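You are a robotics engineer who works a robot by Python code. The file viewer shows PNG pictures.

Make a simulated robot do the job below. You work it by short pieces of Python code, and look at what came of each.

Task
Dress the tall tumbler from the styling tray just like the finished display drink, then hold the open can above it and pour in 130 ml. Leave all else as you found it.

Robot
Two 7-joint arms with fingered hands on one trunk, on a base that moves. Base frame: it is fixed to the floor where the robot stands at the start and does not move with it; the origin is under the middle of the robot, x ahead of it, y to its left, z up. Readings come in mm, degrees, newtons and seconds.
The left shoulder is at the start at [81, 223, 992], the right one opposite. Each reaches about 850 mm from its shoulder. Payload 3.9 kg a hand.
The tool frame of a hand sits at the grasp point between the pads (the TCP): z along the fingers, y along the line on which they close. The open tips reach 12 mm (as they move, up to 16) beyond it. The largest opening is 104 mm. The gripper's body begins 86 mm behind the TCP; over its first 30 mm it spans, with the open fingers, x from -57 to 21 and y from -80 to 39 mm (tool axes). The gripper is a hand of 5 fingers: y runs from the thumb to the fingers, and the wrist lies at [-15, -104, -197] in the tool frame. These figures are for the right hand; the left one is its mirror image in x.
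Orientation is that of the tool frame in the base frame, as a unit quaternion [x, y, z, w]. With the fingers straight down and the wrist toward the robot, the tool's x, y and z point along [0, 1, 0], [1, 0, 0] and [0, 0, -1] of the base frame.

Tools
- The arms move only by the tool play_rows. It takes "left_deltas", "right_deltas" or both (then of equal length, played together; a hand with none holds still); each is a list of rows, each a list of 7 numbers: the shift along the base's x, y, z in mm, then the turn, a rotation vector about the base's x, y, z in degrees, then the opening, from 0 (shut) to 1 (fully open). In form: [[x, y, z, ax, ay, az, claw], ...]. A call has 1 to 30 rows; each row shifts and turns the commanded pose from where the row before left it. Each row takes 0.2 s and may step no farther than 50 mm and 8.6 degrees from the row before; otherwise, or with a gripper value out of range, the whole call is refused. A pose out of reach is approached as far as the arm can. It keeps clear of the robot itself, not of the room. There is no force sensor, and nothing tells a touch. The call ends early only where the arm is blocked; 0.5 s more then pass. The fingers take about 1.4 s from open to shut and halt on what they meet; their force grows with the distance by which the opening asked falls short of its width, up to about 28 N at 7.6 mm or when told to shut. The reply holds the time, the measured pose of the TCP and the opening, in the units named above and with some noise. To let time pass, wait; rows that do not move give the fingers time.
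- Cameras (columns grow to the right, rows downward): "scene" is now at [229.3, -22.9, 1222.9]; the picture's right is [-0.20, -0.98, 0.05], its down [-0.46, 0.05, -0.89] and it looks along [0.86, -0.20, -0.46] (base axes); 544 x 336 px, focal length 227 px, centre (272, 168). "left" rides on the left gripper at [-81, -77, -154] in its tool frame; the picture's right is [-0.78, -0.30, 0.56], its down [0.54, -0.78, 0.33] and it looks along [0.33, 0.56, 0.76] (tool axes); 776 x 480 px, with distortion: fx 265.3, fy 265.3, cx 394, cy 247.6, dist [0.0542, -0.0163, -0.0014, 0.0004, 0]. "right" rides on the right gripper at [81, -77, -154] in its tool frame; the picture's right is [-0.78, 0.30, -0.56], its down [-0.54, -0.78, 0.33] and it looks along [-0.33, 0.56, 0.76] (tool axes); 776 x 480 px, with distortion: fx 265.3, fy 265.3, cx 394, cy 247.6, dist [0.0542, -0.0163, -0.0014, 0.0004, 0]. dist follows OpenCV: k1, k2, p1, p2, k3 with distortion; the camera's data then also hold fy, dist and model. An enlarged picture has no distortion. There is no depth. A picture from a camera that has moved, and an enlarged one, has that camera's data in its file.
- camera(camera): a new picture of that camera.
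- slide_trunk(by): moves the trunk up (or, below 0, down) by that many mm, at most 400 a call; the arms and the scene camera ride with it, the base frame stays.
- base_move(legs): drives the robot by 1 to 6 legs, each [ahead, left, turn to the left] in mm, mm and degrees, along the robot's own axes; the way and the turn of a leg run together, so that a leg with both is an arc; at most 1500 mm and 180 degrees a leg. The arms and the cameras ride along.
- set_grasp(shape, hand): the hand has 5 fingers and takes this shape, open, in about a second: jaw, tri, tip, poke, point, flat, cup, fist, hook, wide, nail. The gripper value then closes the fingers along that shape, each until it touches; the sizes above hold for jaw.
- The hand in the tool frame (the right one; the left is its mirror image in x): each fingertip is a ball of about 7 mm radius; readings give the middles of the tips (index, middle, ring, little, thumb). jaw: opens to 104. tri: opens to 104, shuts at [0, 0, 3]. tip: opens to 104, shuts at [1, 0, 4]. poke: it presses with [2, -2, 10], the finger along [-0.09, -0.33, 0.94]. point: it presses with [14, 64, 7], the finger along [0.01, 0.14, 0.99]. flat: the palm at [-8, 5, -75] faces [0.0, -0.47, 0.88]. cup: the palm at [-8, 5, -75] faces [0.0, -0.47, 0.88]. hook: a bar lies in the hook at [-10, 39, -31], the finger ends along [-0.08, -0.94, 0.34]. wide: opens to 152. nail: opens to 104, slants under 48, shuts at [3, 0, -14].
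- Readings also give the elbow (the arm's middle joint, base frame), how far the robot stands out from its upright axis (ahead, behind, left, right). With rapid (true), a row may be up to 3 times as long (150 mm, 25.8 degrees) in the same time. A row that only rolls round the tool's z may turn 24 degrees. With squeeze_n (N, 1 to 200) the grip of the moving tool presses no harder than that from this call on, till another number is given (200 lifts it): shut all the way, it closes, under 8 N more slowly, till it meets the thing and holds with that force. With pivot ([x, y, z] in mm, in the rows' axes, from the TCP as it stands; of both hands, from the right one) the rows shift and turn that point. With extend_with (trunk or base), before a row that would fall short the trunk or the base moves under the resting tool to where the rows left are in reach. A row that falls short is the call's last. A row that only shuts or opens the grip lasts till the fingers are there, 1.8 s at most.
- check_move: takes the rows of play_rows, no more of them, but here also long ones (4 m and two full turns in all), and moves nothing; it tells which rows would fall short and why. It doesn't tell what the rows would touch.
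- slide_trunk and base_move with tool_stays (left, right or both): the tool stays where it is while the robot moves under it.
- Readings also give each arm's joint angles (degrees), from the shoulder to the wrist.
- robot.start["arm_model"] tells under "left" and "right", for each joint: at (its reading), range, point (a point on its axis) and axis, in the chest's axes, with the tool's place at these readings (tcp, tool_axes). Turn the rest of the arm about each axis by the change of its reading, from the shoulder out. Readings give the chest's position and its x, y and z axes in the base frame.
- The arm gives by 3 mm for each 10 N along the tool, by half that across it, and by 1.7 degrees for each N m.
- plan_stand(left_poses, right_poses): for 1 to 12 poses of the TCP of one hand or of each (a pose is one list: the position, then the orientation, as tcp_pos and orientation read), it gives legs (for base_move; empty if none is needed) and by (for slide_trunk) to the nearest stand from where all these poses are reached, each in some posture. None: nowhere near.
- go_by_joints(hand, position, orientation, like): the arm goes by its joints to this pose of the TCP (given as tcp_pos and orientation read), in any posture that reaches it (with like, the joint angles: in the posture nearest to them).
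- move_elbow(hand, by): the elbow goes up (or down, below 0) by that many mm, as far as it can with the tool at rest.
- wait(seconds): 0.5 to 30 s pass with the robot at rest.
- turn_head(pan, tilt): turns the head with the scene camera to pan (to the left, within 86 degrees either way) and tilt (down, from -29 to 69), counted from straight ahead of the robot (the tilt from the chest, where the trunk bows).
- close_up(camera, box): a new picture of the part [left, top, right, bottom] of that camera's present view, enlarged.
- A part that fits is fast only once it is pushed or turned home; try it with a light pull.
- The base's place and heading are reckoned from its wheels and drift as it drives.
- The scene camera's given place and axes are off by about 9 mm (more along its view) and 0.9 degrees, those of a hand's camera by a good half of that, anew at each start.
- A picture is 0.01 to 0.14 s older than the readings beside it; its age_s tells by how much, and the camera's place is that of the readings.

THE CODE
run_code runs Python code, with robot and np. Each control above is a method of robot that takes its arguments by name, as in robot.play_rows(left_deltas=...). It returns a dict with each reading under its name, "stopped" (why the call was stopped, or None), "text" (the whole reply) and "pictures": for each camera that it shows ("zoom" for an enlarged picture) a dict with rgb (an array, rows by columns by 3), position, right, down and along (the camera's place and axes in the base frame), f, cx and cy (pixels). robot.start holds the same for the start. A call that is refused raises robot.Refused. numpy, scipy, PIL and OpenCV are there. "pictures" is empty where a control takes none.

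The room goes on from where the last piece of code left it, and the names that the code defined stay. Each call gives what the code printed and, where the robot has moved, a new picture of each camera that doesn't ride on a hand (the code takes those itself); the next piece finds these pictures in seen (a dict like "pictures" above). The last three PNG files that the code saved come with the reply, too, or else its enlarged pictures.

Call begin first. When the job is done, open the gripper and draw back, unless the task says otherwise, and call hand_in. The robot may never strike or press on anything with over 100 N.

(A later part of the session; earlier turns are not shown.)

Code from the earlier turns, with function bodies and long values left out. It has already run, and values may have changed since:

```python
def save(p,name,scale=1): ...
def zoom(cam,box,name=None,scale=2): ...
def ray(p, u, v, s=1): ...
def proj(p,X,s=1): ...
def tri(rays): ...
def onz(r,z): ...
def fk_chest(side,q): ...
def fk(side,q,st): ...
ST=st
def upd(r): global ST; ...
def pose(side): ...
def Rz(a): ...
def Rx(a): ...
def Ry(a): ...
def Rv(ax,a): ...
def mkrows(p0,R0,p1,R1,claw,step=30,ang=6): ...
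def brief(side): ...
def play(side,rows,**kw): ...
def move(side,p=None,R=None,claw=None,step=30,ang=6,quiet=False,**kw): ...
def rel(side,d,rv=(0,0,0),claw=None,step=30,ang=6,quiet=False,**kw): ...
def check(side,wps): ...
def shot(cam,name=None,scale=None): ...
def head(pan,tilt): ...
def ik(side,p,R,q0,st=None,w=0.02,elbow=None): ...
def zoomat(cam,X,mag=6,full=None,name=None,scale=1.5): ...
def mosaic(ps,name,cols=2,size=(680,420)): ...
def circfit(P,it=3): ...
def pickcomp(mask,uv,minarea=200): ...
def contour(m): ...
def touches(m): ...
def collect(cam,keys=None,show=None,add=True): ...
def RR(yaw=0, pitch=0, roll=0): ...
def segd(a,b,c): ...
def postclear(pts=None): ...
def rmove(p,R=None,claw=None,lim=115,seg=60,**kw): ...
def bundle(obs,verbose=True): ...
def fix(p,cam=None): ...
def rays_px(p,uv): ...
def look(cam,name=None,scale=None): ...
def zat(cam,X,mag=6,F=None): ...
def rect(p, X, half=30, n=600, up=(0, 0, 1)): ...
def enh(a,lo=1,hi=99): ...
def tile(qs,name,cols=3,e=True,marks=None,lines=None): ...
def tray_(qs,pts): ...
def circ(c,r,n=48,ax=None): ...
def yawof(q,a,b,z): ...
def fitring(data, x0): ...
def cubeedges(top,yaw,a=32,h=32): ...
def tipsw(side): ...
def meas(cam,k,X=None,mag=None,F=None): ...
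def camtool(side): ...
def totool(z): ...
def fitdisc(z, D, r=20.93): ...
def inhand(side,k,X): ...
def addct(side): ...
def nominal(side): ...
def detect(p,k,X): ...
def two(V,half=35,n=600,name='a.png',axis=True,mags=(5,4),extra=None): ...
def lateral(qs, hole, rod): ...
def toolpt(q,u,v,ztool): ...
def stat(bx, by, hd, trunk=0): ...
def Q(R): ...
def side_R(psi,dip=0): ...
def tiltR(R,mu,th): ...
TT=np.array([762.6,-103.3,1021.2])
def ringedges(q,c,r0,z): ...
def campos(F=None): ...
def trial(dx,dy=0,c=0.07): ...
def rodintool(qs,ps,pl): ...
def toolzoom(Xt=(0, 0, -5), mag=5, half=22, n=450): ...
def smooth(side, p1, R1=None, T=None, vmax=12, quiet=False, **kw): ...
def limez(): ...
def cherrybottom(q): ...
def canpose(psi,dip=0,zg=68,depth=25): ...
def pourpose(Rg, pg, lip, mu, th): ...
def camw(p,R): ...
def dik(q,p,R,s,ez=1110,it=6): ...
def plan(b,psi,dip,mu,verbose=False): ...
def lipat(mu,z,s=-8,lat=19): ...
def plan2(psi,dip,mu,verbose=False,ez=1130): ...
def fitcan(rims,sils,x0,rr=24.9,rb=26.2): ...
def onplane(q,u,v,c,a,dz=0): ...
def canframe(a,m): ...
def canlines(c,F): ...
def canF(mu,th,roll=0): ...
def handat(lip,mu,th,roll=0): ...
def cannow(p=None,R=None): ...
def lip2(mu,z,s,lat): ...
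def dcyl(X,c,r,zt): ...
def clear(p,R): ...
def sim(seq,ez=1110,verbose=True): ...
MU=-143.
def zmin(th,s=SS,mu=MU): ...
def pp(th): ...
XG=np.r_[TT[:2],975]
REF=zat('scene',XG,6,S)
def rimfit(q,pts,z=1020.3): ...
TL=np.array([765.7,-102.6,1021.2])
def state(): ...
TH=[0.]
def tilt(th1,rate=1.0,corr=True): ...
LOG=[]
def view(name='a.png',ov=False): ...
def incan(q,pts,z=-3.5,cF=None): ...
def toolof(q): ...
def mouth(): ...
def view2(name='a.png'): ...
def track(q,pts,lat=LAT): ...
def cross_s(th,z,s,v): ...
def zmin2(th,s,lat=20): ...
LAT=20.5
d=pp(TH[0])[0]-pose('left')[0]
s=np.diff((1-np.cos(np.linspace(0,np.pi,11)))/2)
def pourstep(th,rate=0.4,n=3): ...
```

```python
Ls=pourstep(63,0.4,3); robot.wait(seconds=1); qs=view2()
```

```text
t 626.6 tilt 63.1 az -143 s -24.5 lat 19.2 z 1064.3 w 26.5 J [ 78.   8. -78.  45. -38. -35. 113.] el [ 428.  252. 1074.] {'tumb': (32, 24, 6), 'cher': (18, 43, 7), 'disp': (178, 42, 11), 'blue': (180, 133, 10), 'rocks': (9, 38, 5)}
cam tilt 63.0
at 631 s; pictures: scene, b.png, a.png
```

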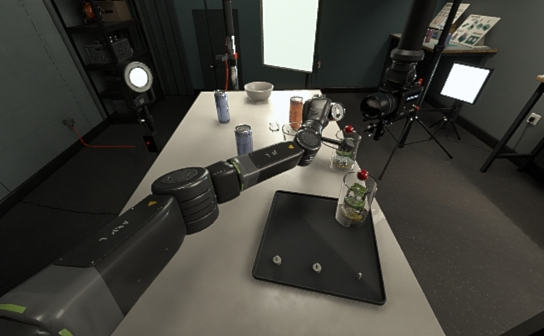

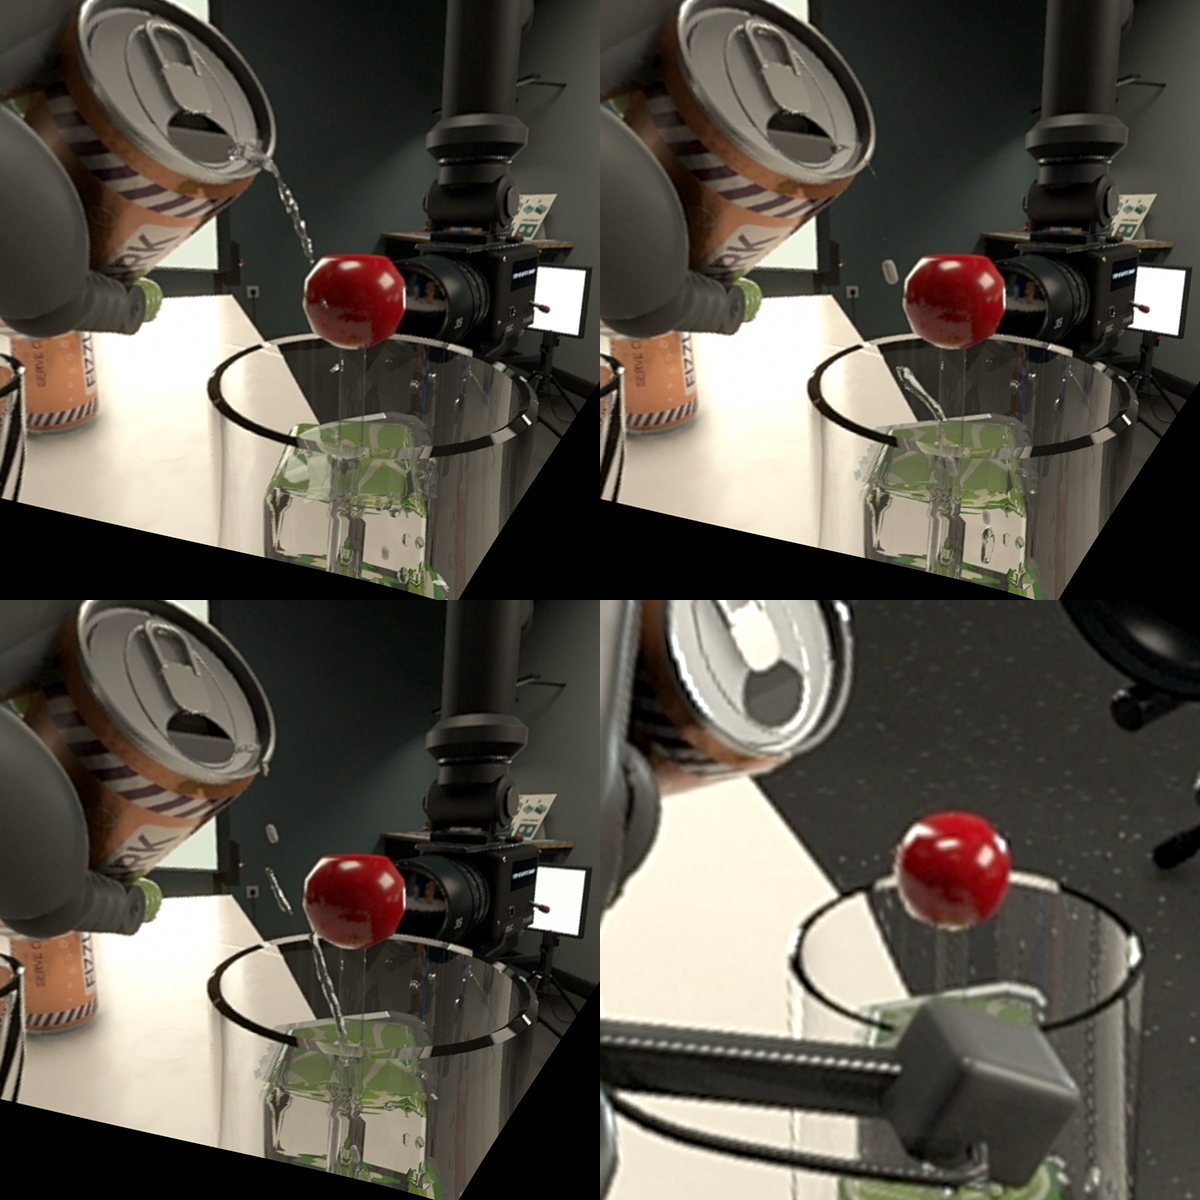

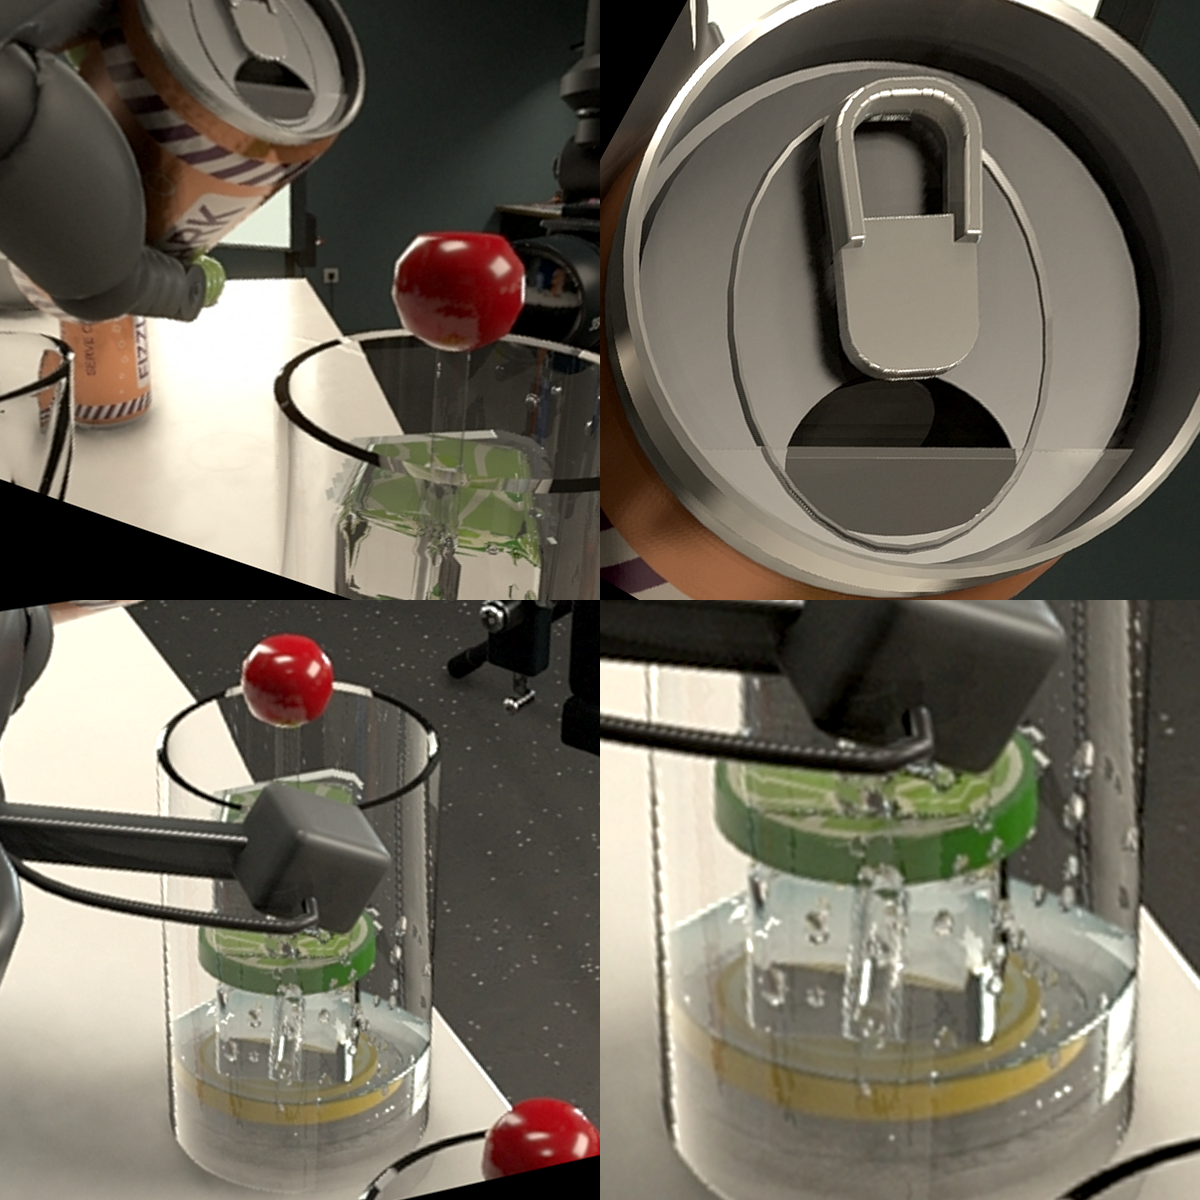

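```python
def levelz(q,pts,r=34.0,c=None,far=False):
    c=TT if c is None else c; n=q['rgb'].shape[0]; out=[]
    for u,v in pts:
        o,d=ray(q,u%n,v%n); a=d[:2]@d[:2]; w=o[:2]-c[:2]; b=w@d[:2]; D=b*b-a*(w@w-r*r)
        t=(-b+(1 if far else -1)*np.sqrt(max(D,0)))/a; out.append(round(o[2]+t*d[2],1))
    return out
Z=zat('scene',XG,6,look('scene')); qz=rect(Z,np.r_[TT[:2],935],45,n=900)
tile([qz],'a.png'); tile([qz],'b.png',lines=[circ(np.r_[TT[:2],z],34,72) for z in (916,931)]+[circ(np.r_[TT[:2],903],36.5,72)])
```

```text
at 631 s; pictures: a.png, b.png
```

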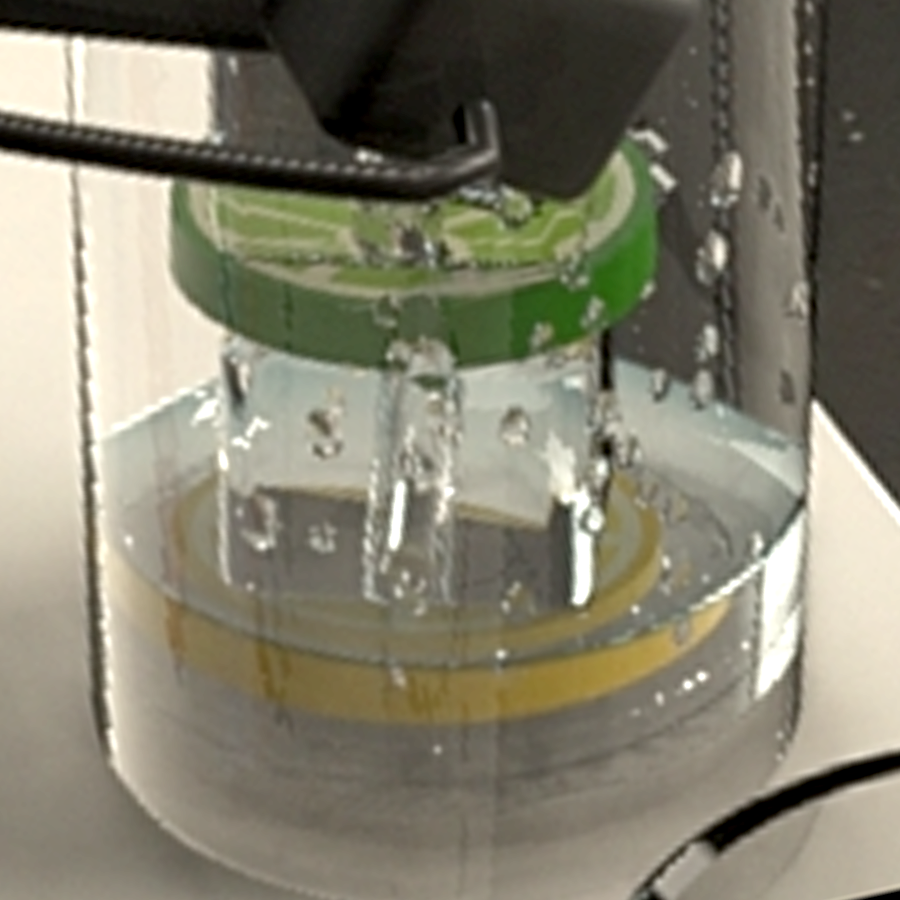

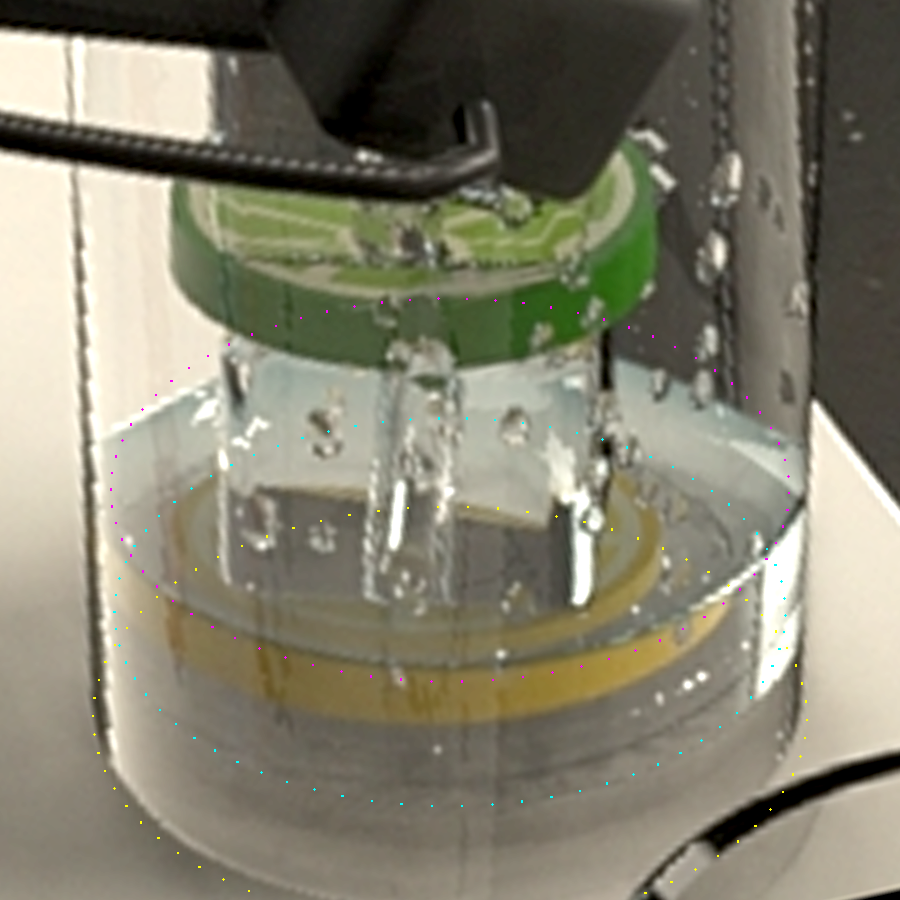

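```python
def air(th,x0,r=25.7,L=126.):
    x=np.linspace(-r,r,2001); w=2*np.sqrt(r*r-x*x); return np.trapezoid(w*np.clip((x0-x)*np.tan(np.radians(th)),0,L),x)/1000 if hasattr(np,'trapezoid') else np.trapz(w*np.clip((x0-x)*np.tan(np.radians(th)),0,L),x)/1000
def vglass(h):
    z=np.linspace(0,h,2000); A=np.pi*34**2-np.select([z<4,z<11,z<43,z<50,z<82],[np.pi*900,np.pi*23**2,1024,np.pi*23**2,1024],30); return A.mean()*h/1000
from scipy.optimize import brentq
for th in (49.2,63,68,72,76,78,80,82,83,84,85):
    x0=10.5 if th<50 else 19.4-6.5/np.sin(np.radians(th)); V=air(th,x0)-28.3
    print(th,round(x0,1),round(V,1),round(brentq(lambda h:vglass(h)-max(V,0.1),0.001,100),1))
PZ=np.array([(0,1188,-45),(10,1172,-30),(20,1145,-28),(30,1122,-27),(40,1105,-26),(45,1096,-26),(52,1086,-25),(56,1079,-25),(60,1072,-25),(63,1066.6,-24.7),(66,1062,-23),(70,1056,-22),(75,1050,-20.5),(80,1048,-20),(95,1048,-20)])
for t in (66,70,75,80,85): print(t,clear(*pp(t)))
Ls=pourstep(72,0.3,3); robot.wait(seconds=1.5); qs=view2()
```

```text
49.2 10.5 0.7 0.8
63 12.1 25.8 14.4
68 12.4 41.1 20.2
72 12.6 58.9 27.1
76 12.7 84.3 36.8
78 12.8 98.5 42.3
80 12.8 113.0 49.4
82 12.8 127.6 55.1
83 12.9 134.8 57.9
84 12.9 142.0 60.6
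85 12.9 149.1 63.4
66 {'tumb': (31, 25, 6), 'cher': (15, 43, 7), 'disp': (176, 40, 11), 'blue': (178, 133, 10), 'rocks': (13, 38, 5)}
70 {'tumb': (28, 26, 6), 'cher': (11, 43, 7), 'disp': (174, 40, 11), 'blue': (178, 133, 10), 'rocks': (15, 36, 5)}
75 {'tumb': (23, 25, 7), 'cher': (7, 43, 7), 'disp': (172, 40, 11), 'blue': (178, 132, 10), 'rocks': (20, 34, 5)}
80 {'tumb': (22, 26, 7), 'cher': (7, 43, 7), 'disp': (170, 42, 11), 'blue': (179, 131, 10), 'rocks': (29, 35, 5)}
85 {'tumb': (24, 27, 7), 'cher': (6, 44, 7), 'disp': (169, 44, 11), 'blue': (180, 128, 10), 'rocks': (41, 38, 5)}
t 636.6 tilt 72.1 az -143 s -20.4 lat 20.8 z 1052.6 w 26.7 J [ 78.   8. -82.  44. -48. -37. 118.] el [ 429.  252. 1072.] {'tumb': (25, 25, 6), 'cher': (8, 43, 7), 'disp': (172, 39, 11), 'blue': (178, 133, 10), 'rocks': (17, 35, 5)}
cam tilt 71.9
at 641 s; pictures: scene, b.png, a.png
```

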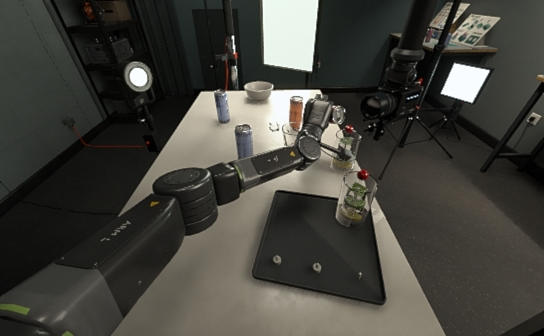

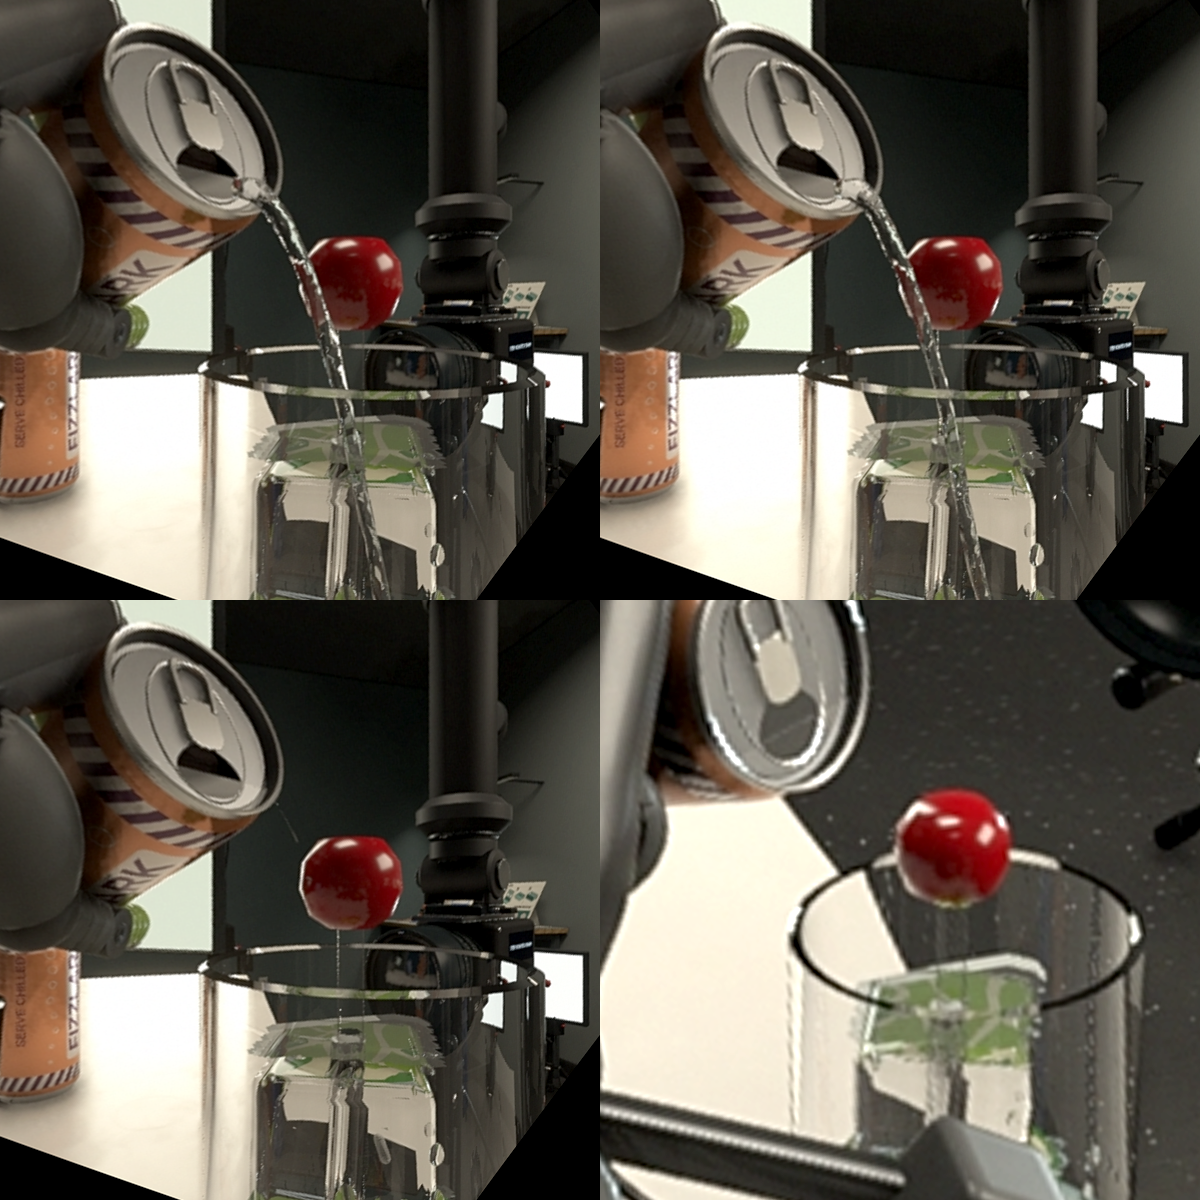

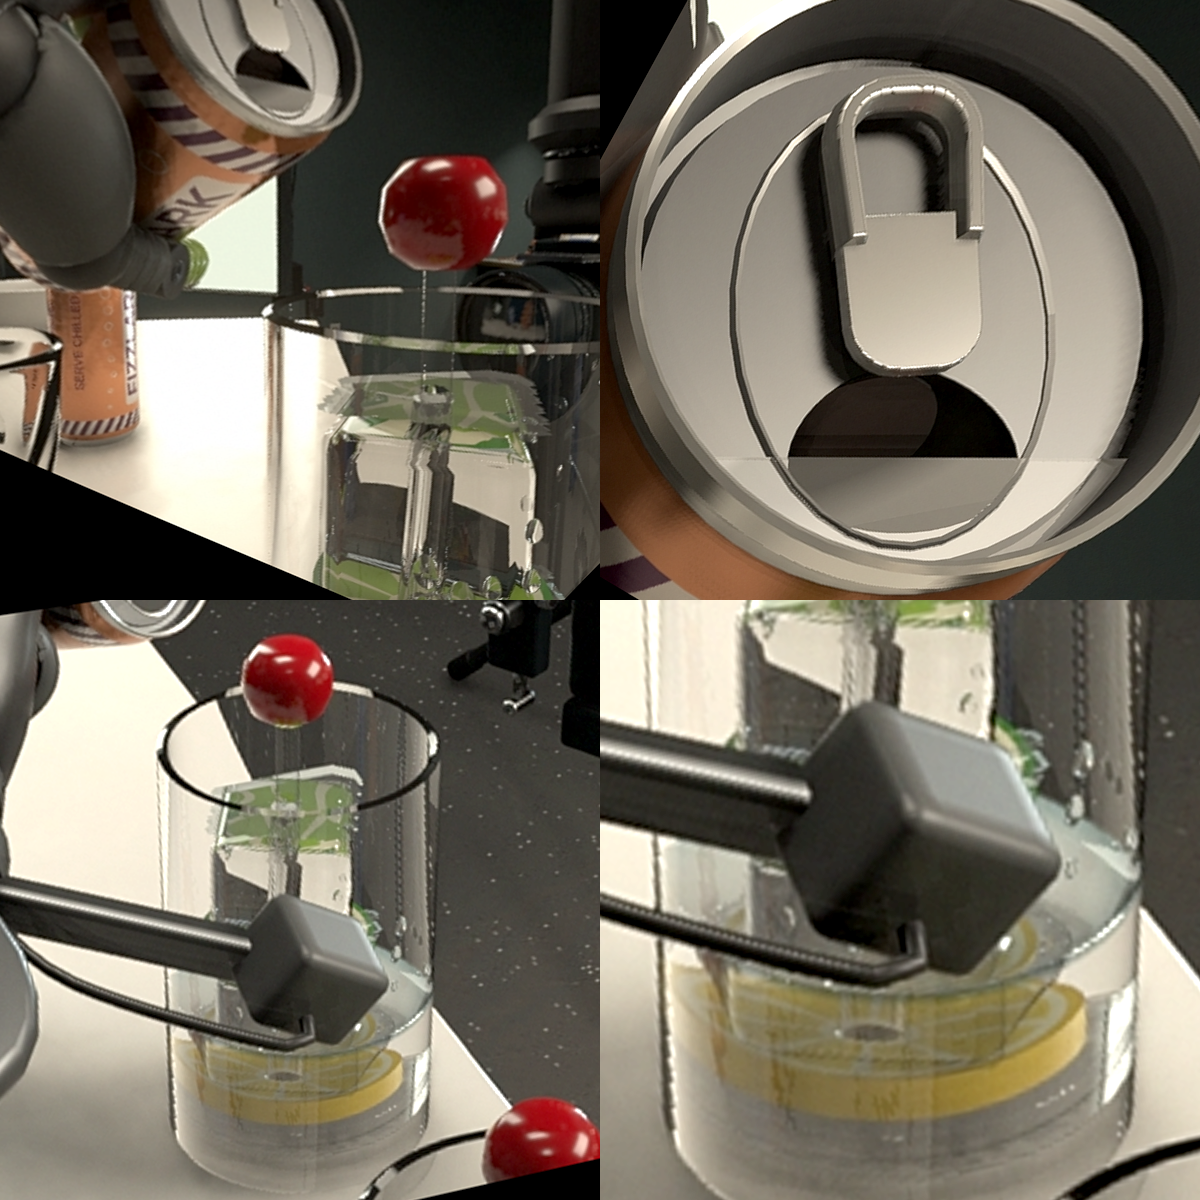

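```python
print(levelz(qs[3],[(900,995),(960,991),(1020,978),(1070,953),(780,982),(720,958)]))
print(levelz(LOG[-2]['qs'][3],[(900,1075),(960,1071),(1020,1058),(780,1062)]), levelz(qz,[(450,664),(560,652),(320,651)]))
x0=19.4-(532-457)/12; print(x0,air(71.9,x0)-28.3)
# dry reference: lemon and lime edges, rim
qr=rect(REF,np.r_[TT[:2],950],60,n=900); tile([qr],'a.png',lines=[circ(np.r_[TT[:2],z],34,72) for z in (917,)]+[circ(np.array([764.7,-101.2,z]),23,72) for z in (928,967)])
```

```text
[np.float64(948.2), np.float64(948.1), np.float64(947.9), np.float64(948.3), np.float64(947.2), np.float64(946.2)]
[np.float64(934.1), np.float64(934.0), np.float64(933.7), np.float64(932.9)] [np.float64(933.1), np.float64(933.3), np.float64(932.9)]
13.149999999999999 61.353845618548576
at 641 s; pictures: a.png
```

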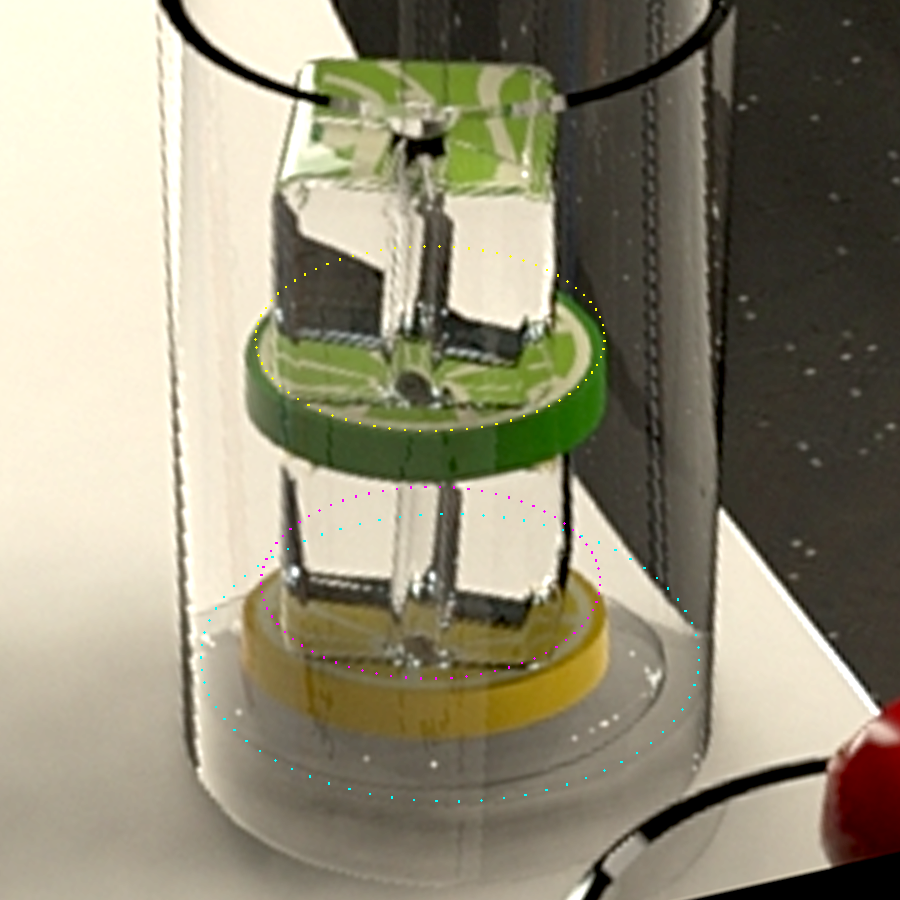

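```python
def view3(name='a.png',zc=960):
    qm,L=mouth(); S=look('scene'); Z=zat('scene',XG,6,S); X=np.r_[TL[:2],zc+12]
    Zl=zat('left',X,2.5,L)
    qs=[rect(Zl or L,X,50),qm,rect(L,np.r_[TL[:2],1010],70),rect(Z,np.r_[TT[:2],zc],45)]
    tile(qs,name,cols=2); LOG.append(dict(th=TH[0],t=ST['t'],Z=Z,L=L,Zl=Zl,qs=qs)); print('cam tilt %.1f'%qm['th']); return qs
Ls=pourstep(78,0.2,3); robot.wait(seconds=2); qs=view3()
```

```text
t 646.8 tilt 78.0 az -143 s -19.9 lat 21.2 z 1049.0 w 26.7 J [ 78.   7. -84.  43. -55. -38. 121.] el [ 428.  245. 1069.] {'tumb': (23, 26, 7), 'cher': (7, 44, 7), 'disp': (170, 41, 11), 'blue': (178, 131, 10), 'rocks': (26, 35, 5)}
cam tilt 78.0
at 652 s; pictures: scene, b.png, a.png
```

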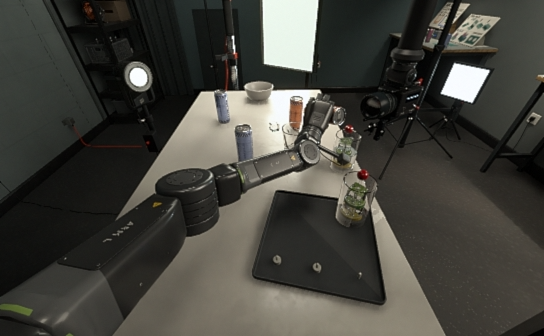

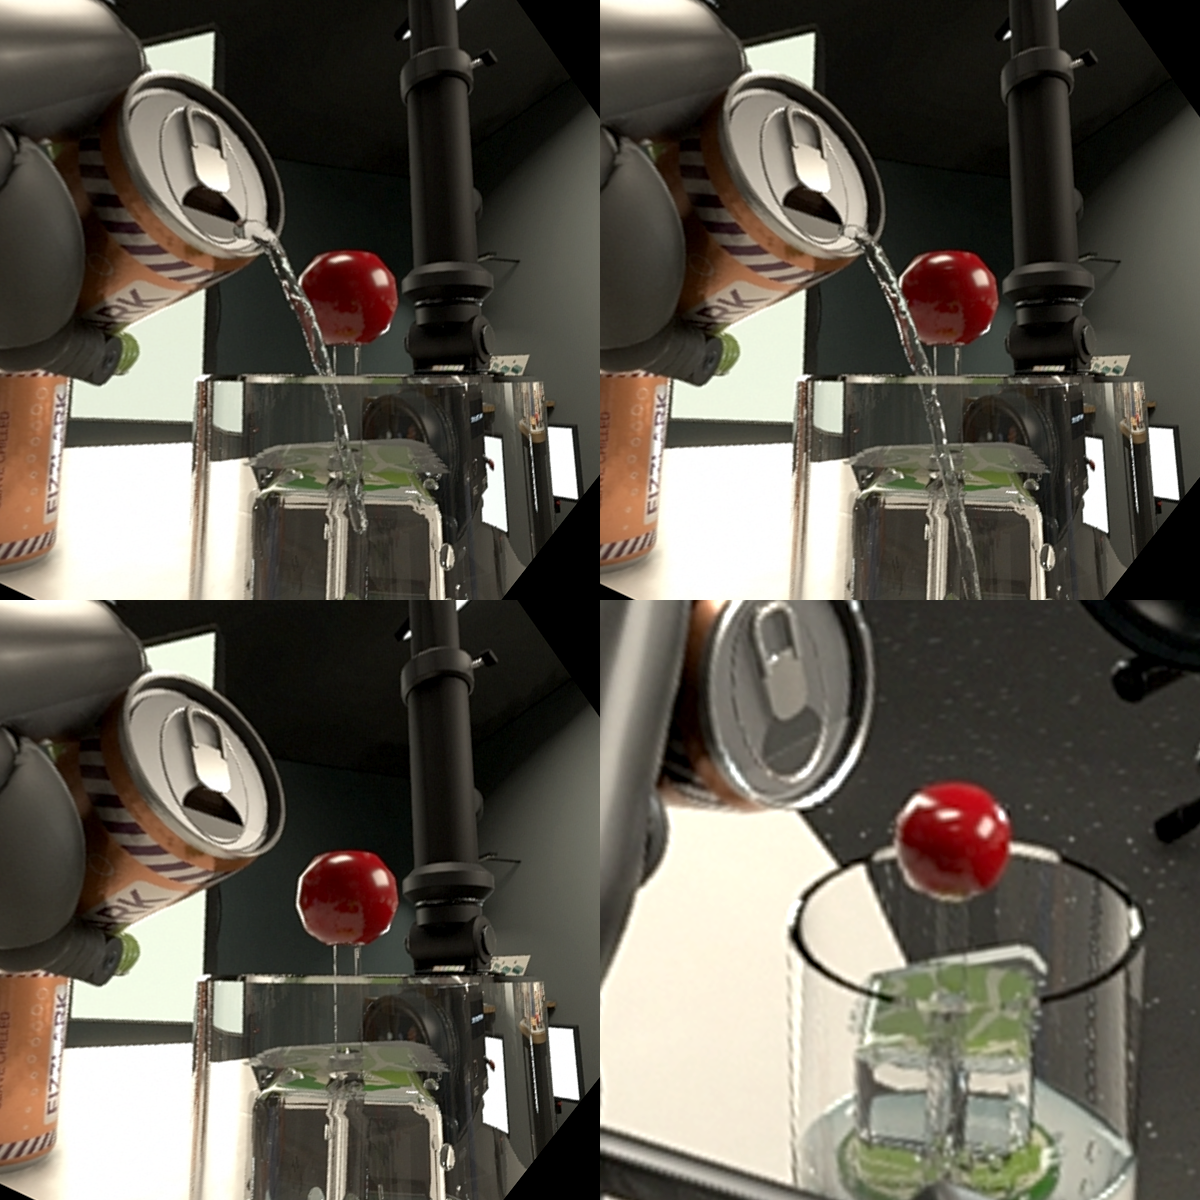

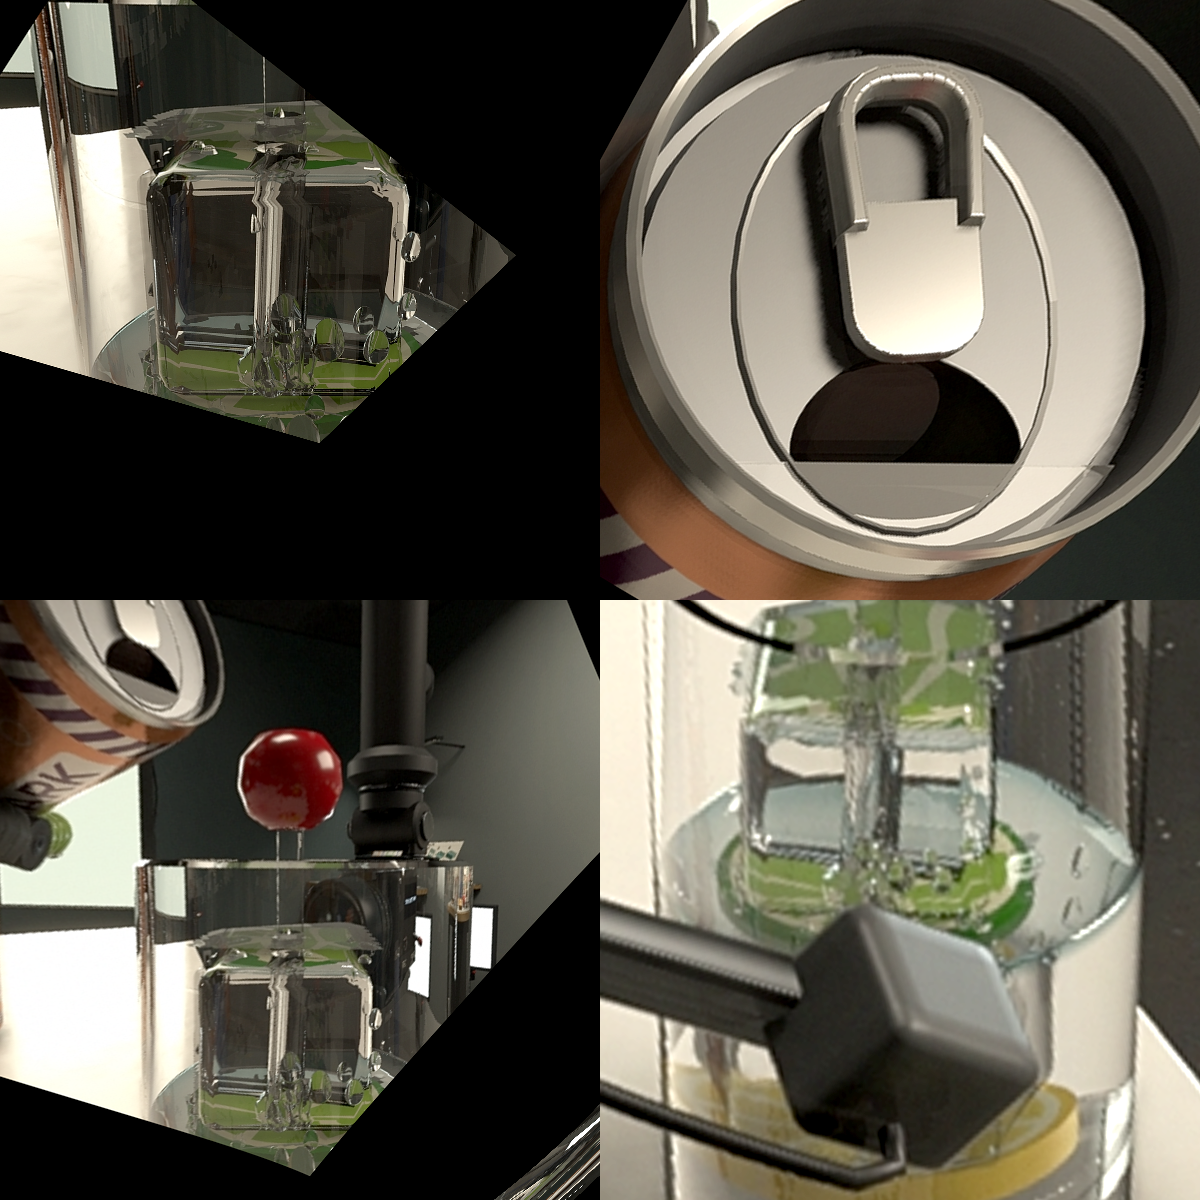

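```python
print(levelz(qs[3],[(1015,967),(1060,947),(1100,917),(700,925),(740,950)]))
x0=19.4-(519-463)/12; print(x0,air(78,x0)-28.3, air(78,x0,26.2,129)-air(49.2,10.5,26.2,129)+0.6)
for h in (17,31.5,46,48,50,52,54,56,58): print(h,round(vglass(h),1))
qz=rect(LOG[-1]['Z'],np.r_[TT[:2],960],45,n=900)
tile([qz],'a.png',lines=[circ(np.r_[TT[:2],z],34,72) for z in (965,)])
```

```text
[np.float64(967.4), np.float64(967.7), np.float64(968.1), np.float64(966.7), np.float64(967.2)]
14.73333333333333 110.70013064417363 115.97236937154571
17 32.6
31.5 70.5
46 106.3
48 110.3
50 114.3
52 119.5
54 124.6
56 129.9
58 135.1
at 652 s; pictures: a.png
```

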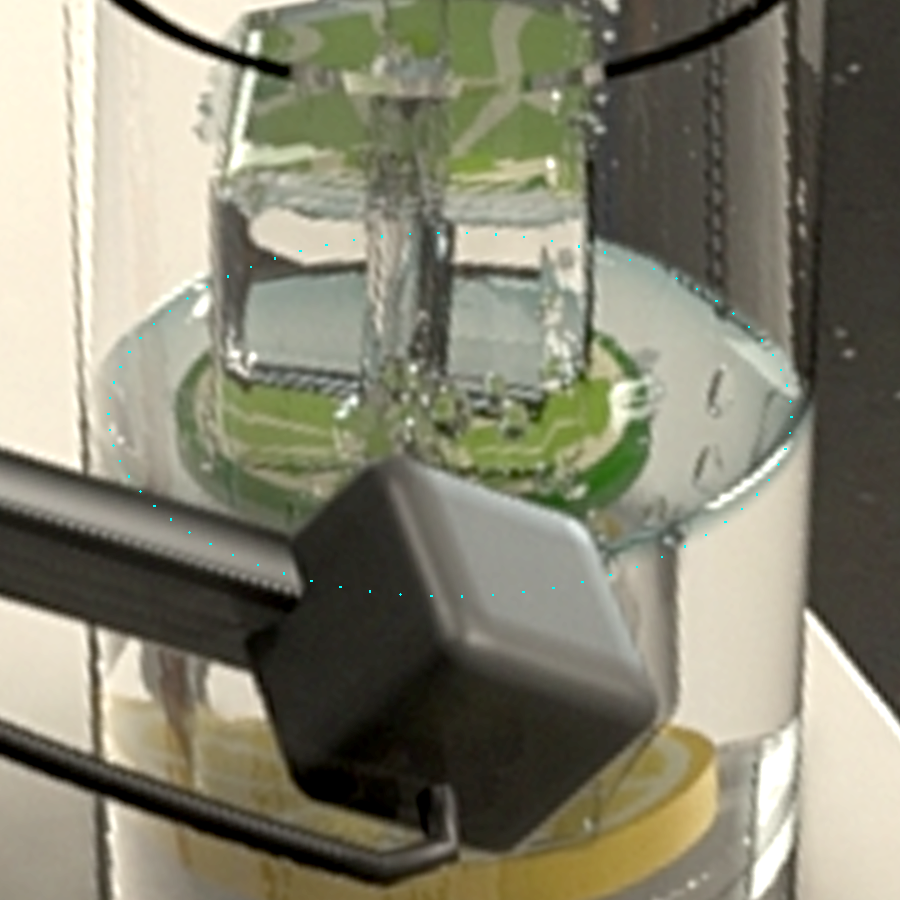

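```python
Ls=pourstep(80.1,0.15,3); robot.wait(seconds=2); qs=view3(zc=968)
```

```text
t 654.5 tilt 79.9 az -143 s -19.6 lat 20.3 z 1048.1 w 27.4 J [ 78.   7. -85.  42. -56. -39. 121.] el [ 428.  245. 1069.] {'tumb': (22, 25, 7), 'cher': (6, 43, 7), 'disp': (170, 42, 11), 'blue': (179, 131, 10), 'rocks': (29, 36, 5)}
cam tilt 79.8
at 658 s; pictures: scene, b.png, a.png
```

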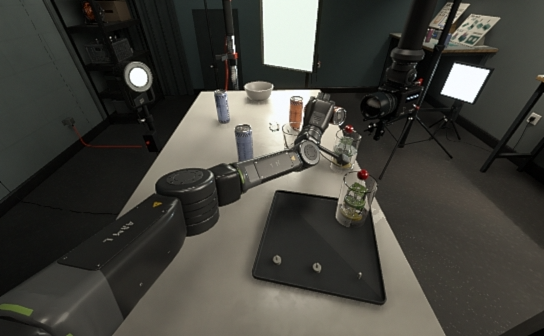

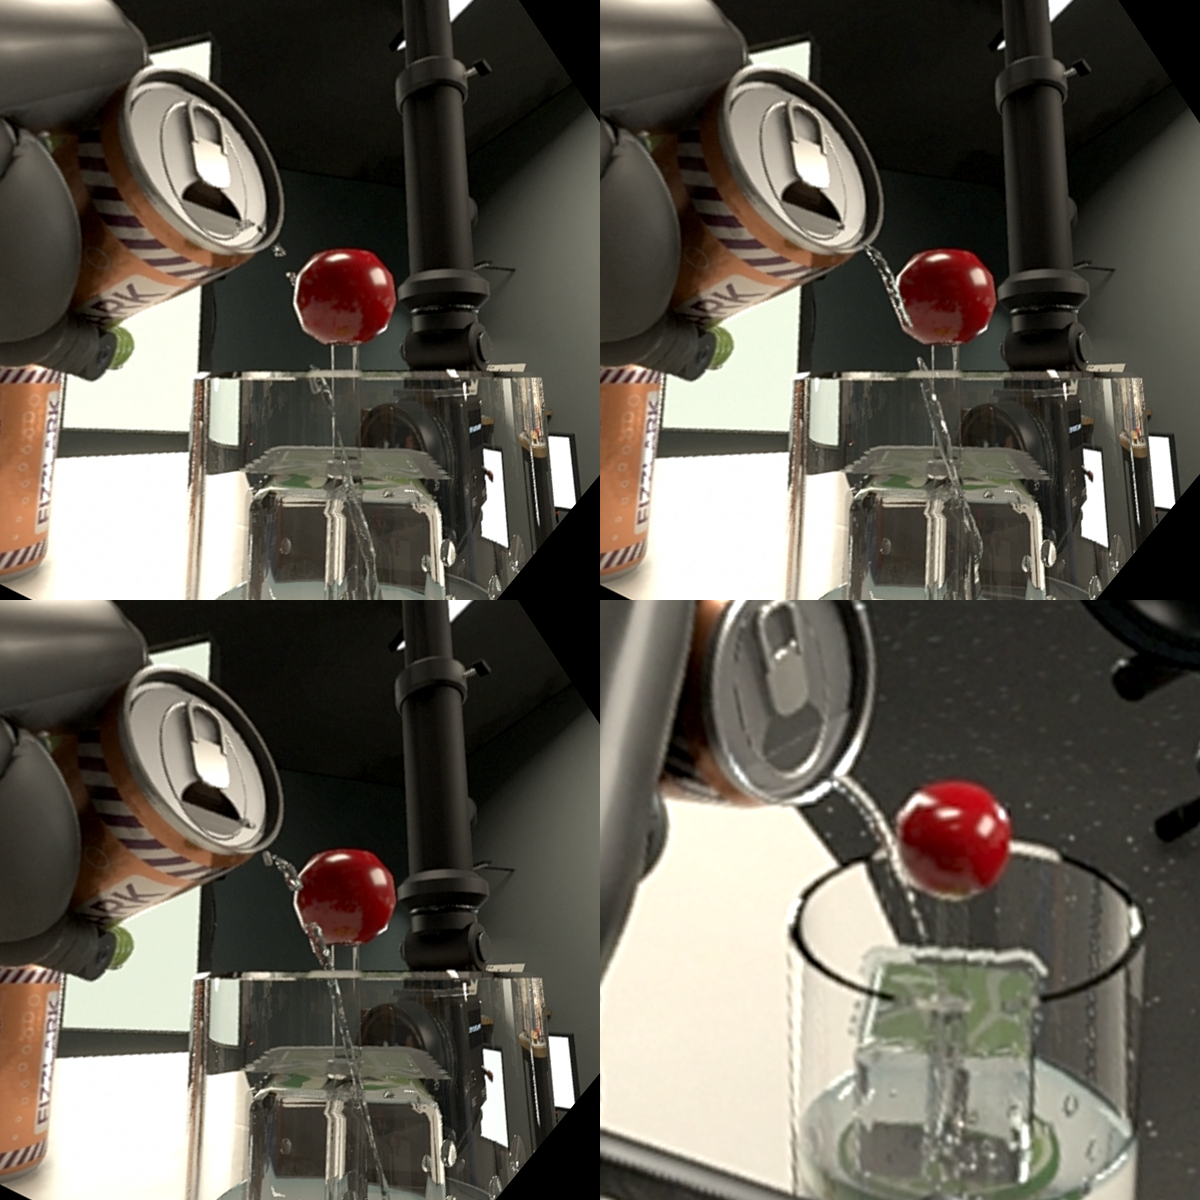

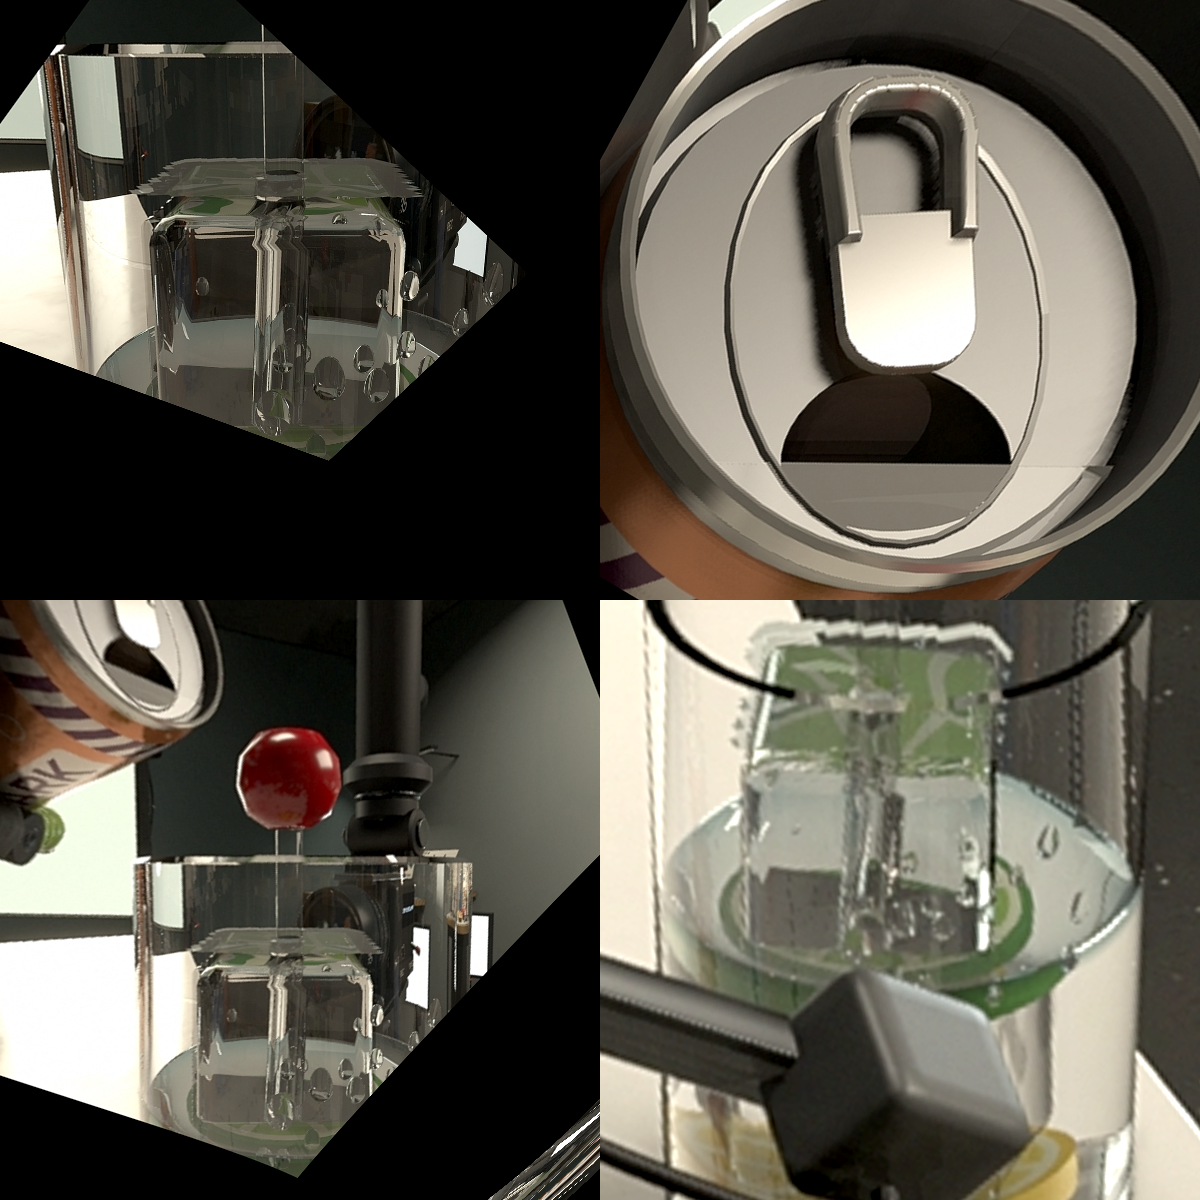

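```python
print(levelz(qs[3],[(960,991),(1015,979),(1060,959),(1100,930),(700,938),(740,963),(790,982)]), levelz(qs[3],[(1030,786),(1080,812),(735,795),(700,815)],far=True))
print(levelz(LOG[-2]['qs'][3],[(1030,772),(1080,800),(730,788),(700,806)],far=True))
x0=19.4-(531-463)/12; print(x0,air(79.85,x0)-28.3, air(79.85,x0,26.2,129)-air(49.2,10.5,26.2,129)+0.6)
qz=rect(LOG[-1]['Z'],np.r_[TT[:2],968],45,n=900); qz0=rect(LOG[-2]['Z'],np.r_[TT[:2],968],45,n=900)
tile([qz0,qz],'a.png',lines=[circ(np.r_[TT[:2],z],34,72) for z in (970,)])
```

```text
[np.float64(973.1), np.float64(973.1), np.float64(973.4), np.float64(973.6), np.float64(972.2), np.float64(972.7), np.float64(972.8)] [np.float64(971.6), np.float64(971.4), np.float64(972.8), np.float64(973.7)]
[np.float64(965.9), np.float64(965.4), np.float64(966.4), np.float64(967.2)]
13.73333333333333 117.76667510692288 123.65086319619331
at 658 s; pictures: a.png
```

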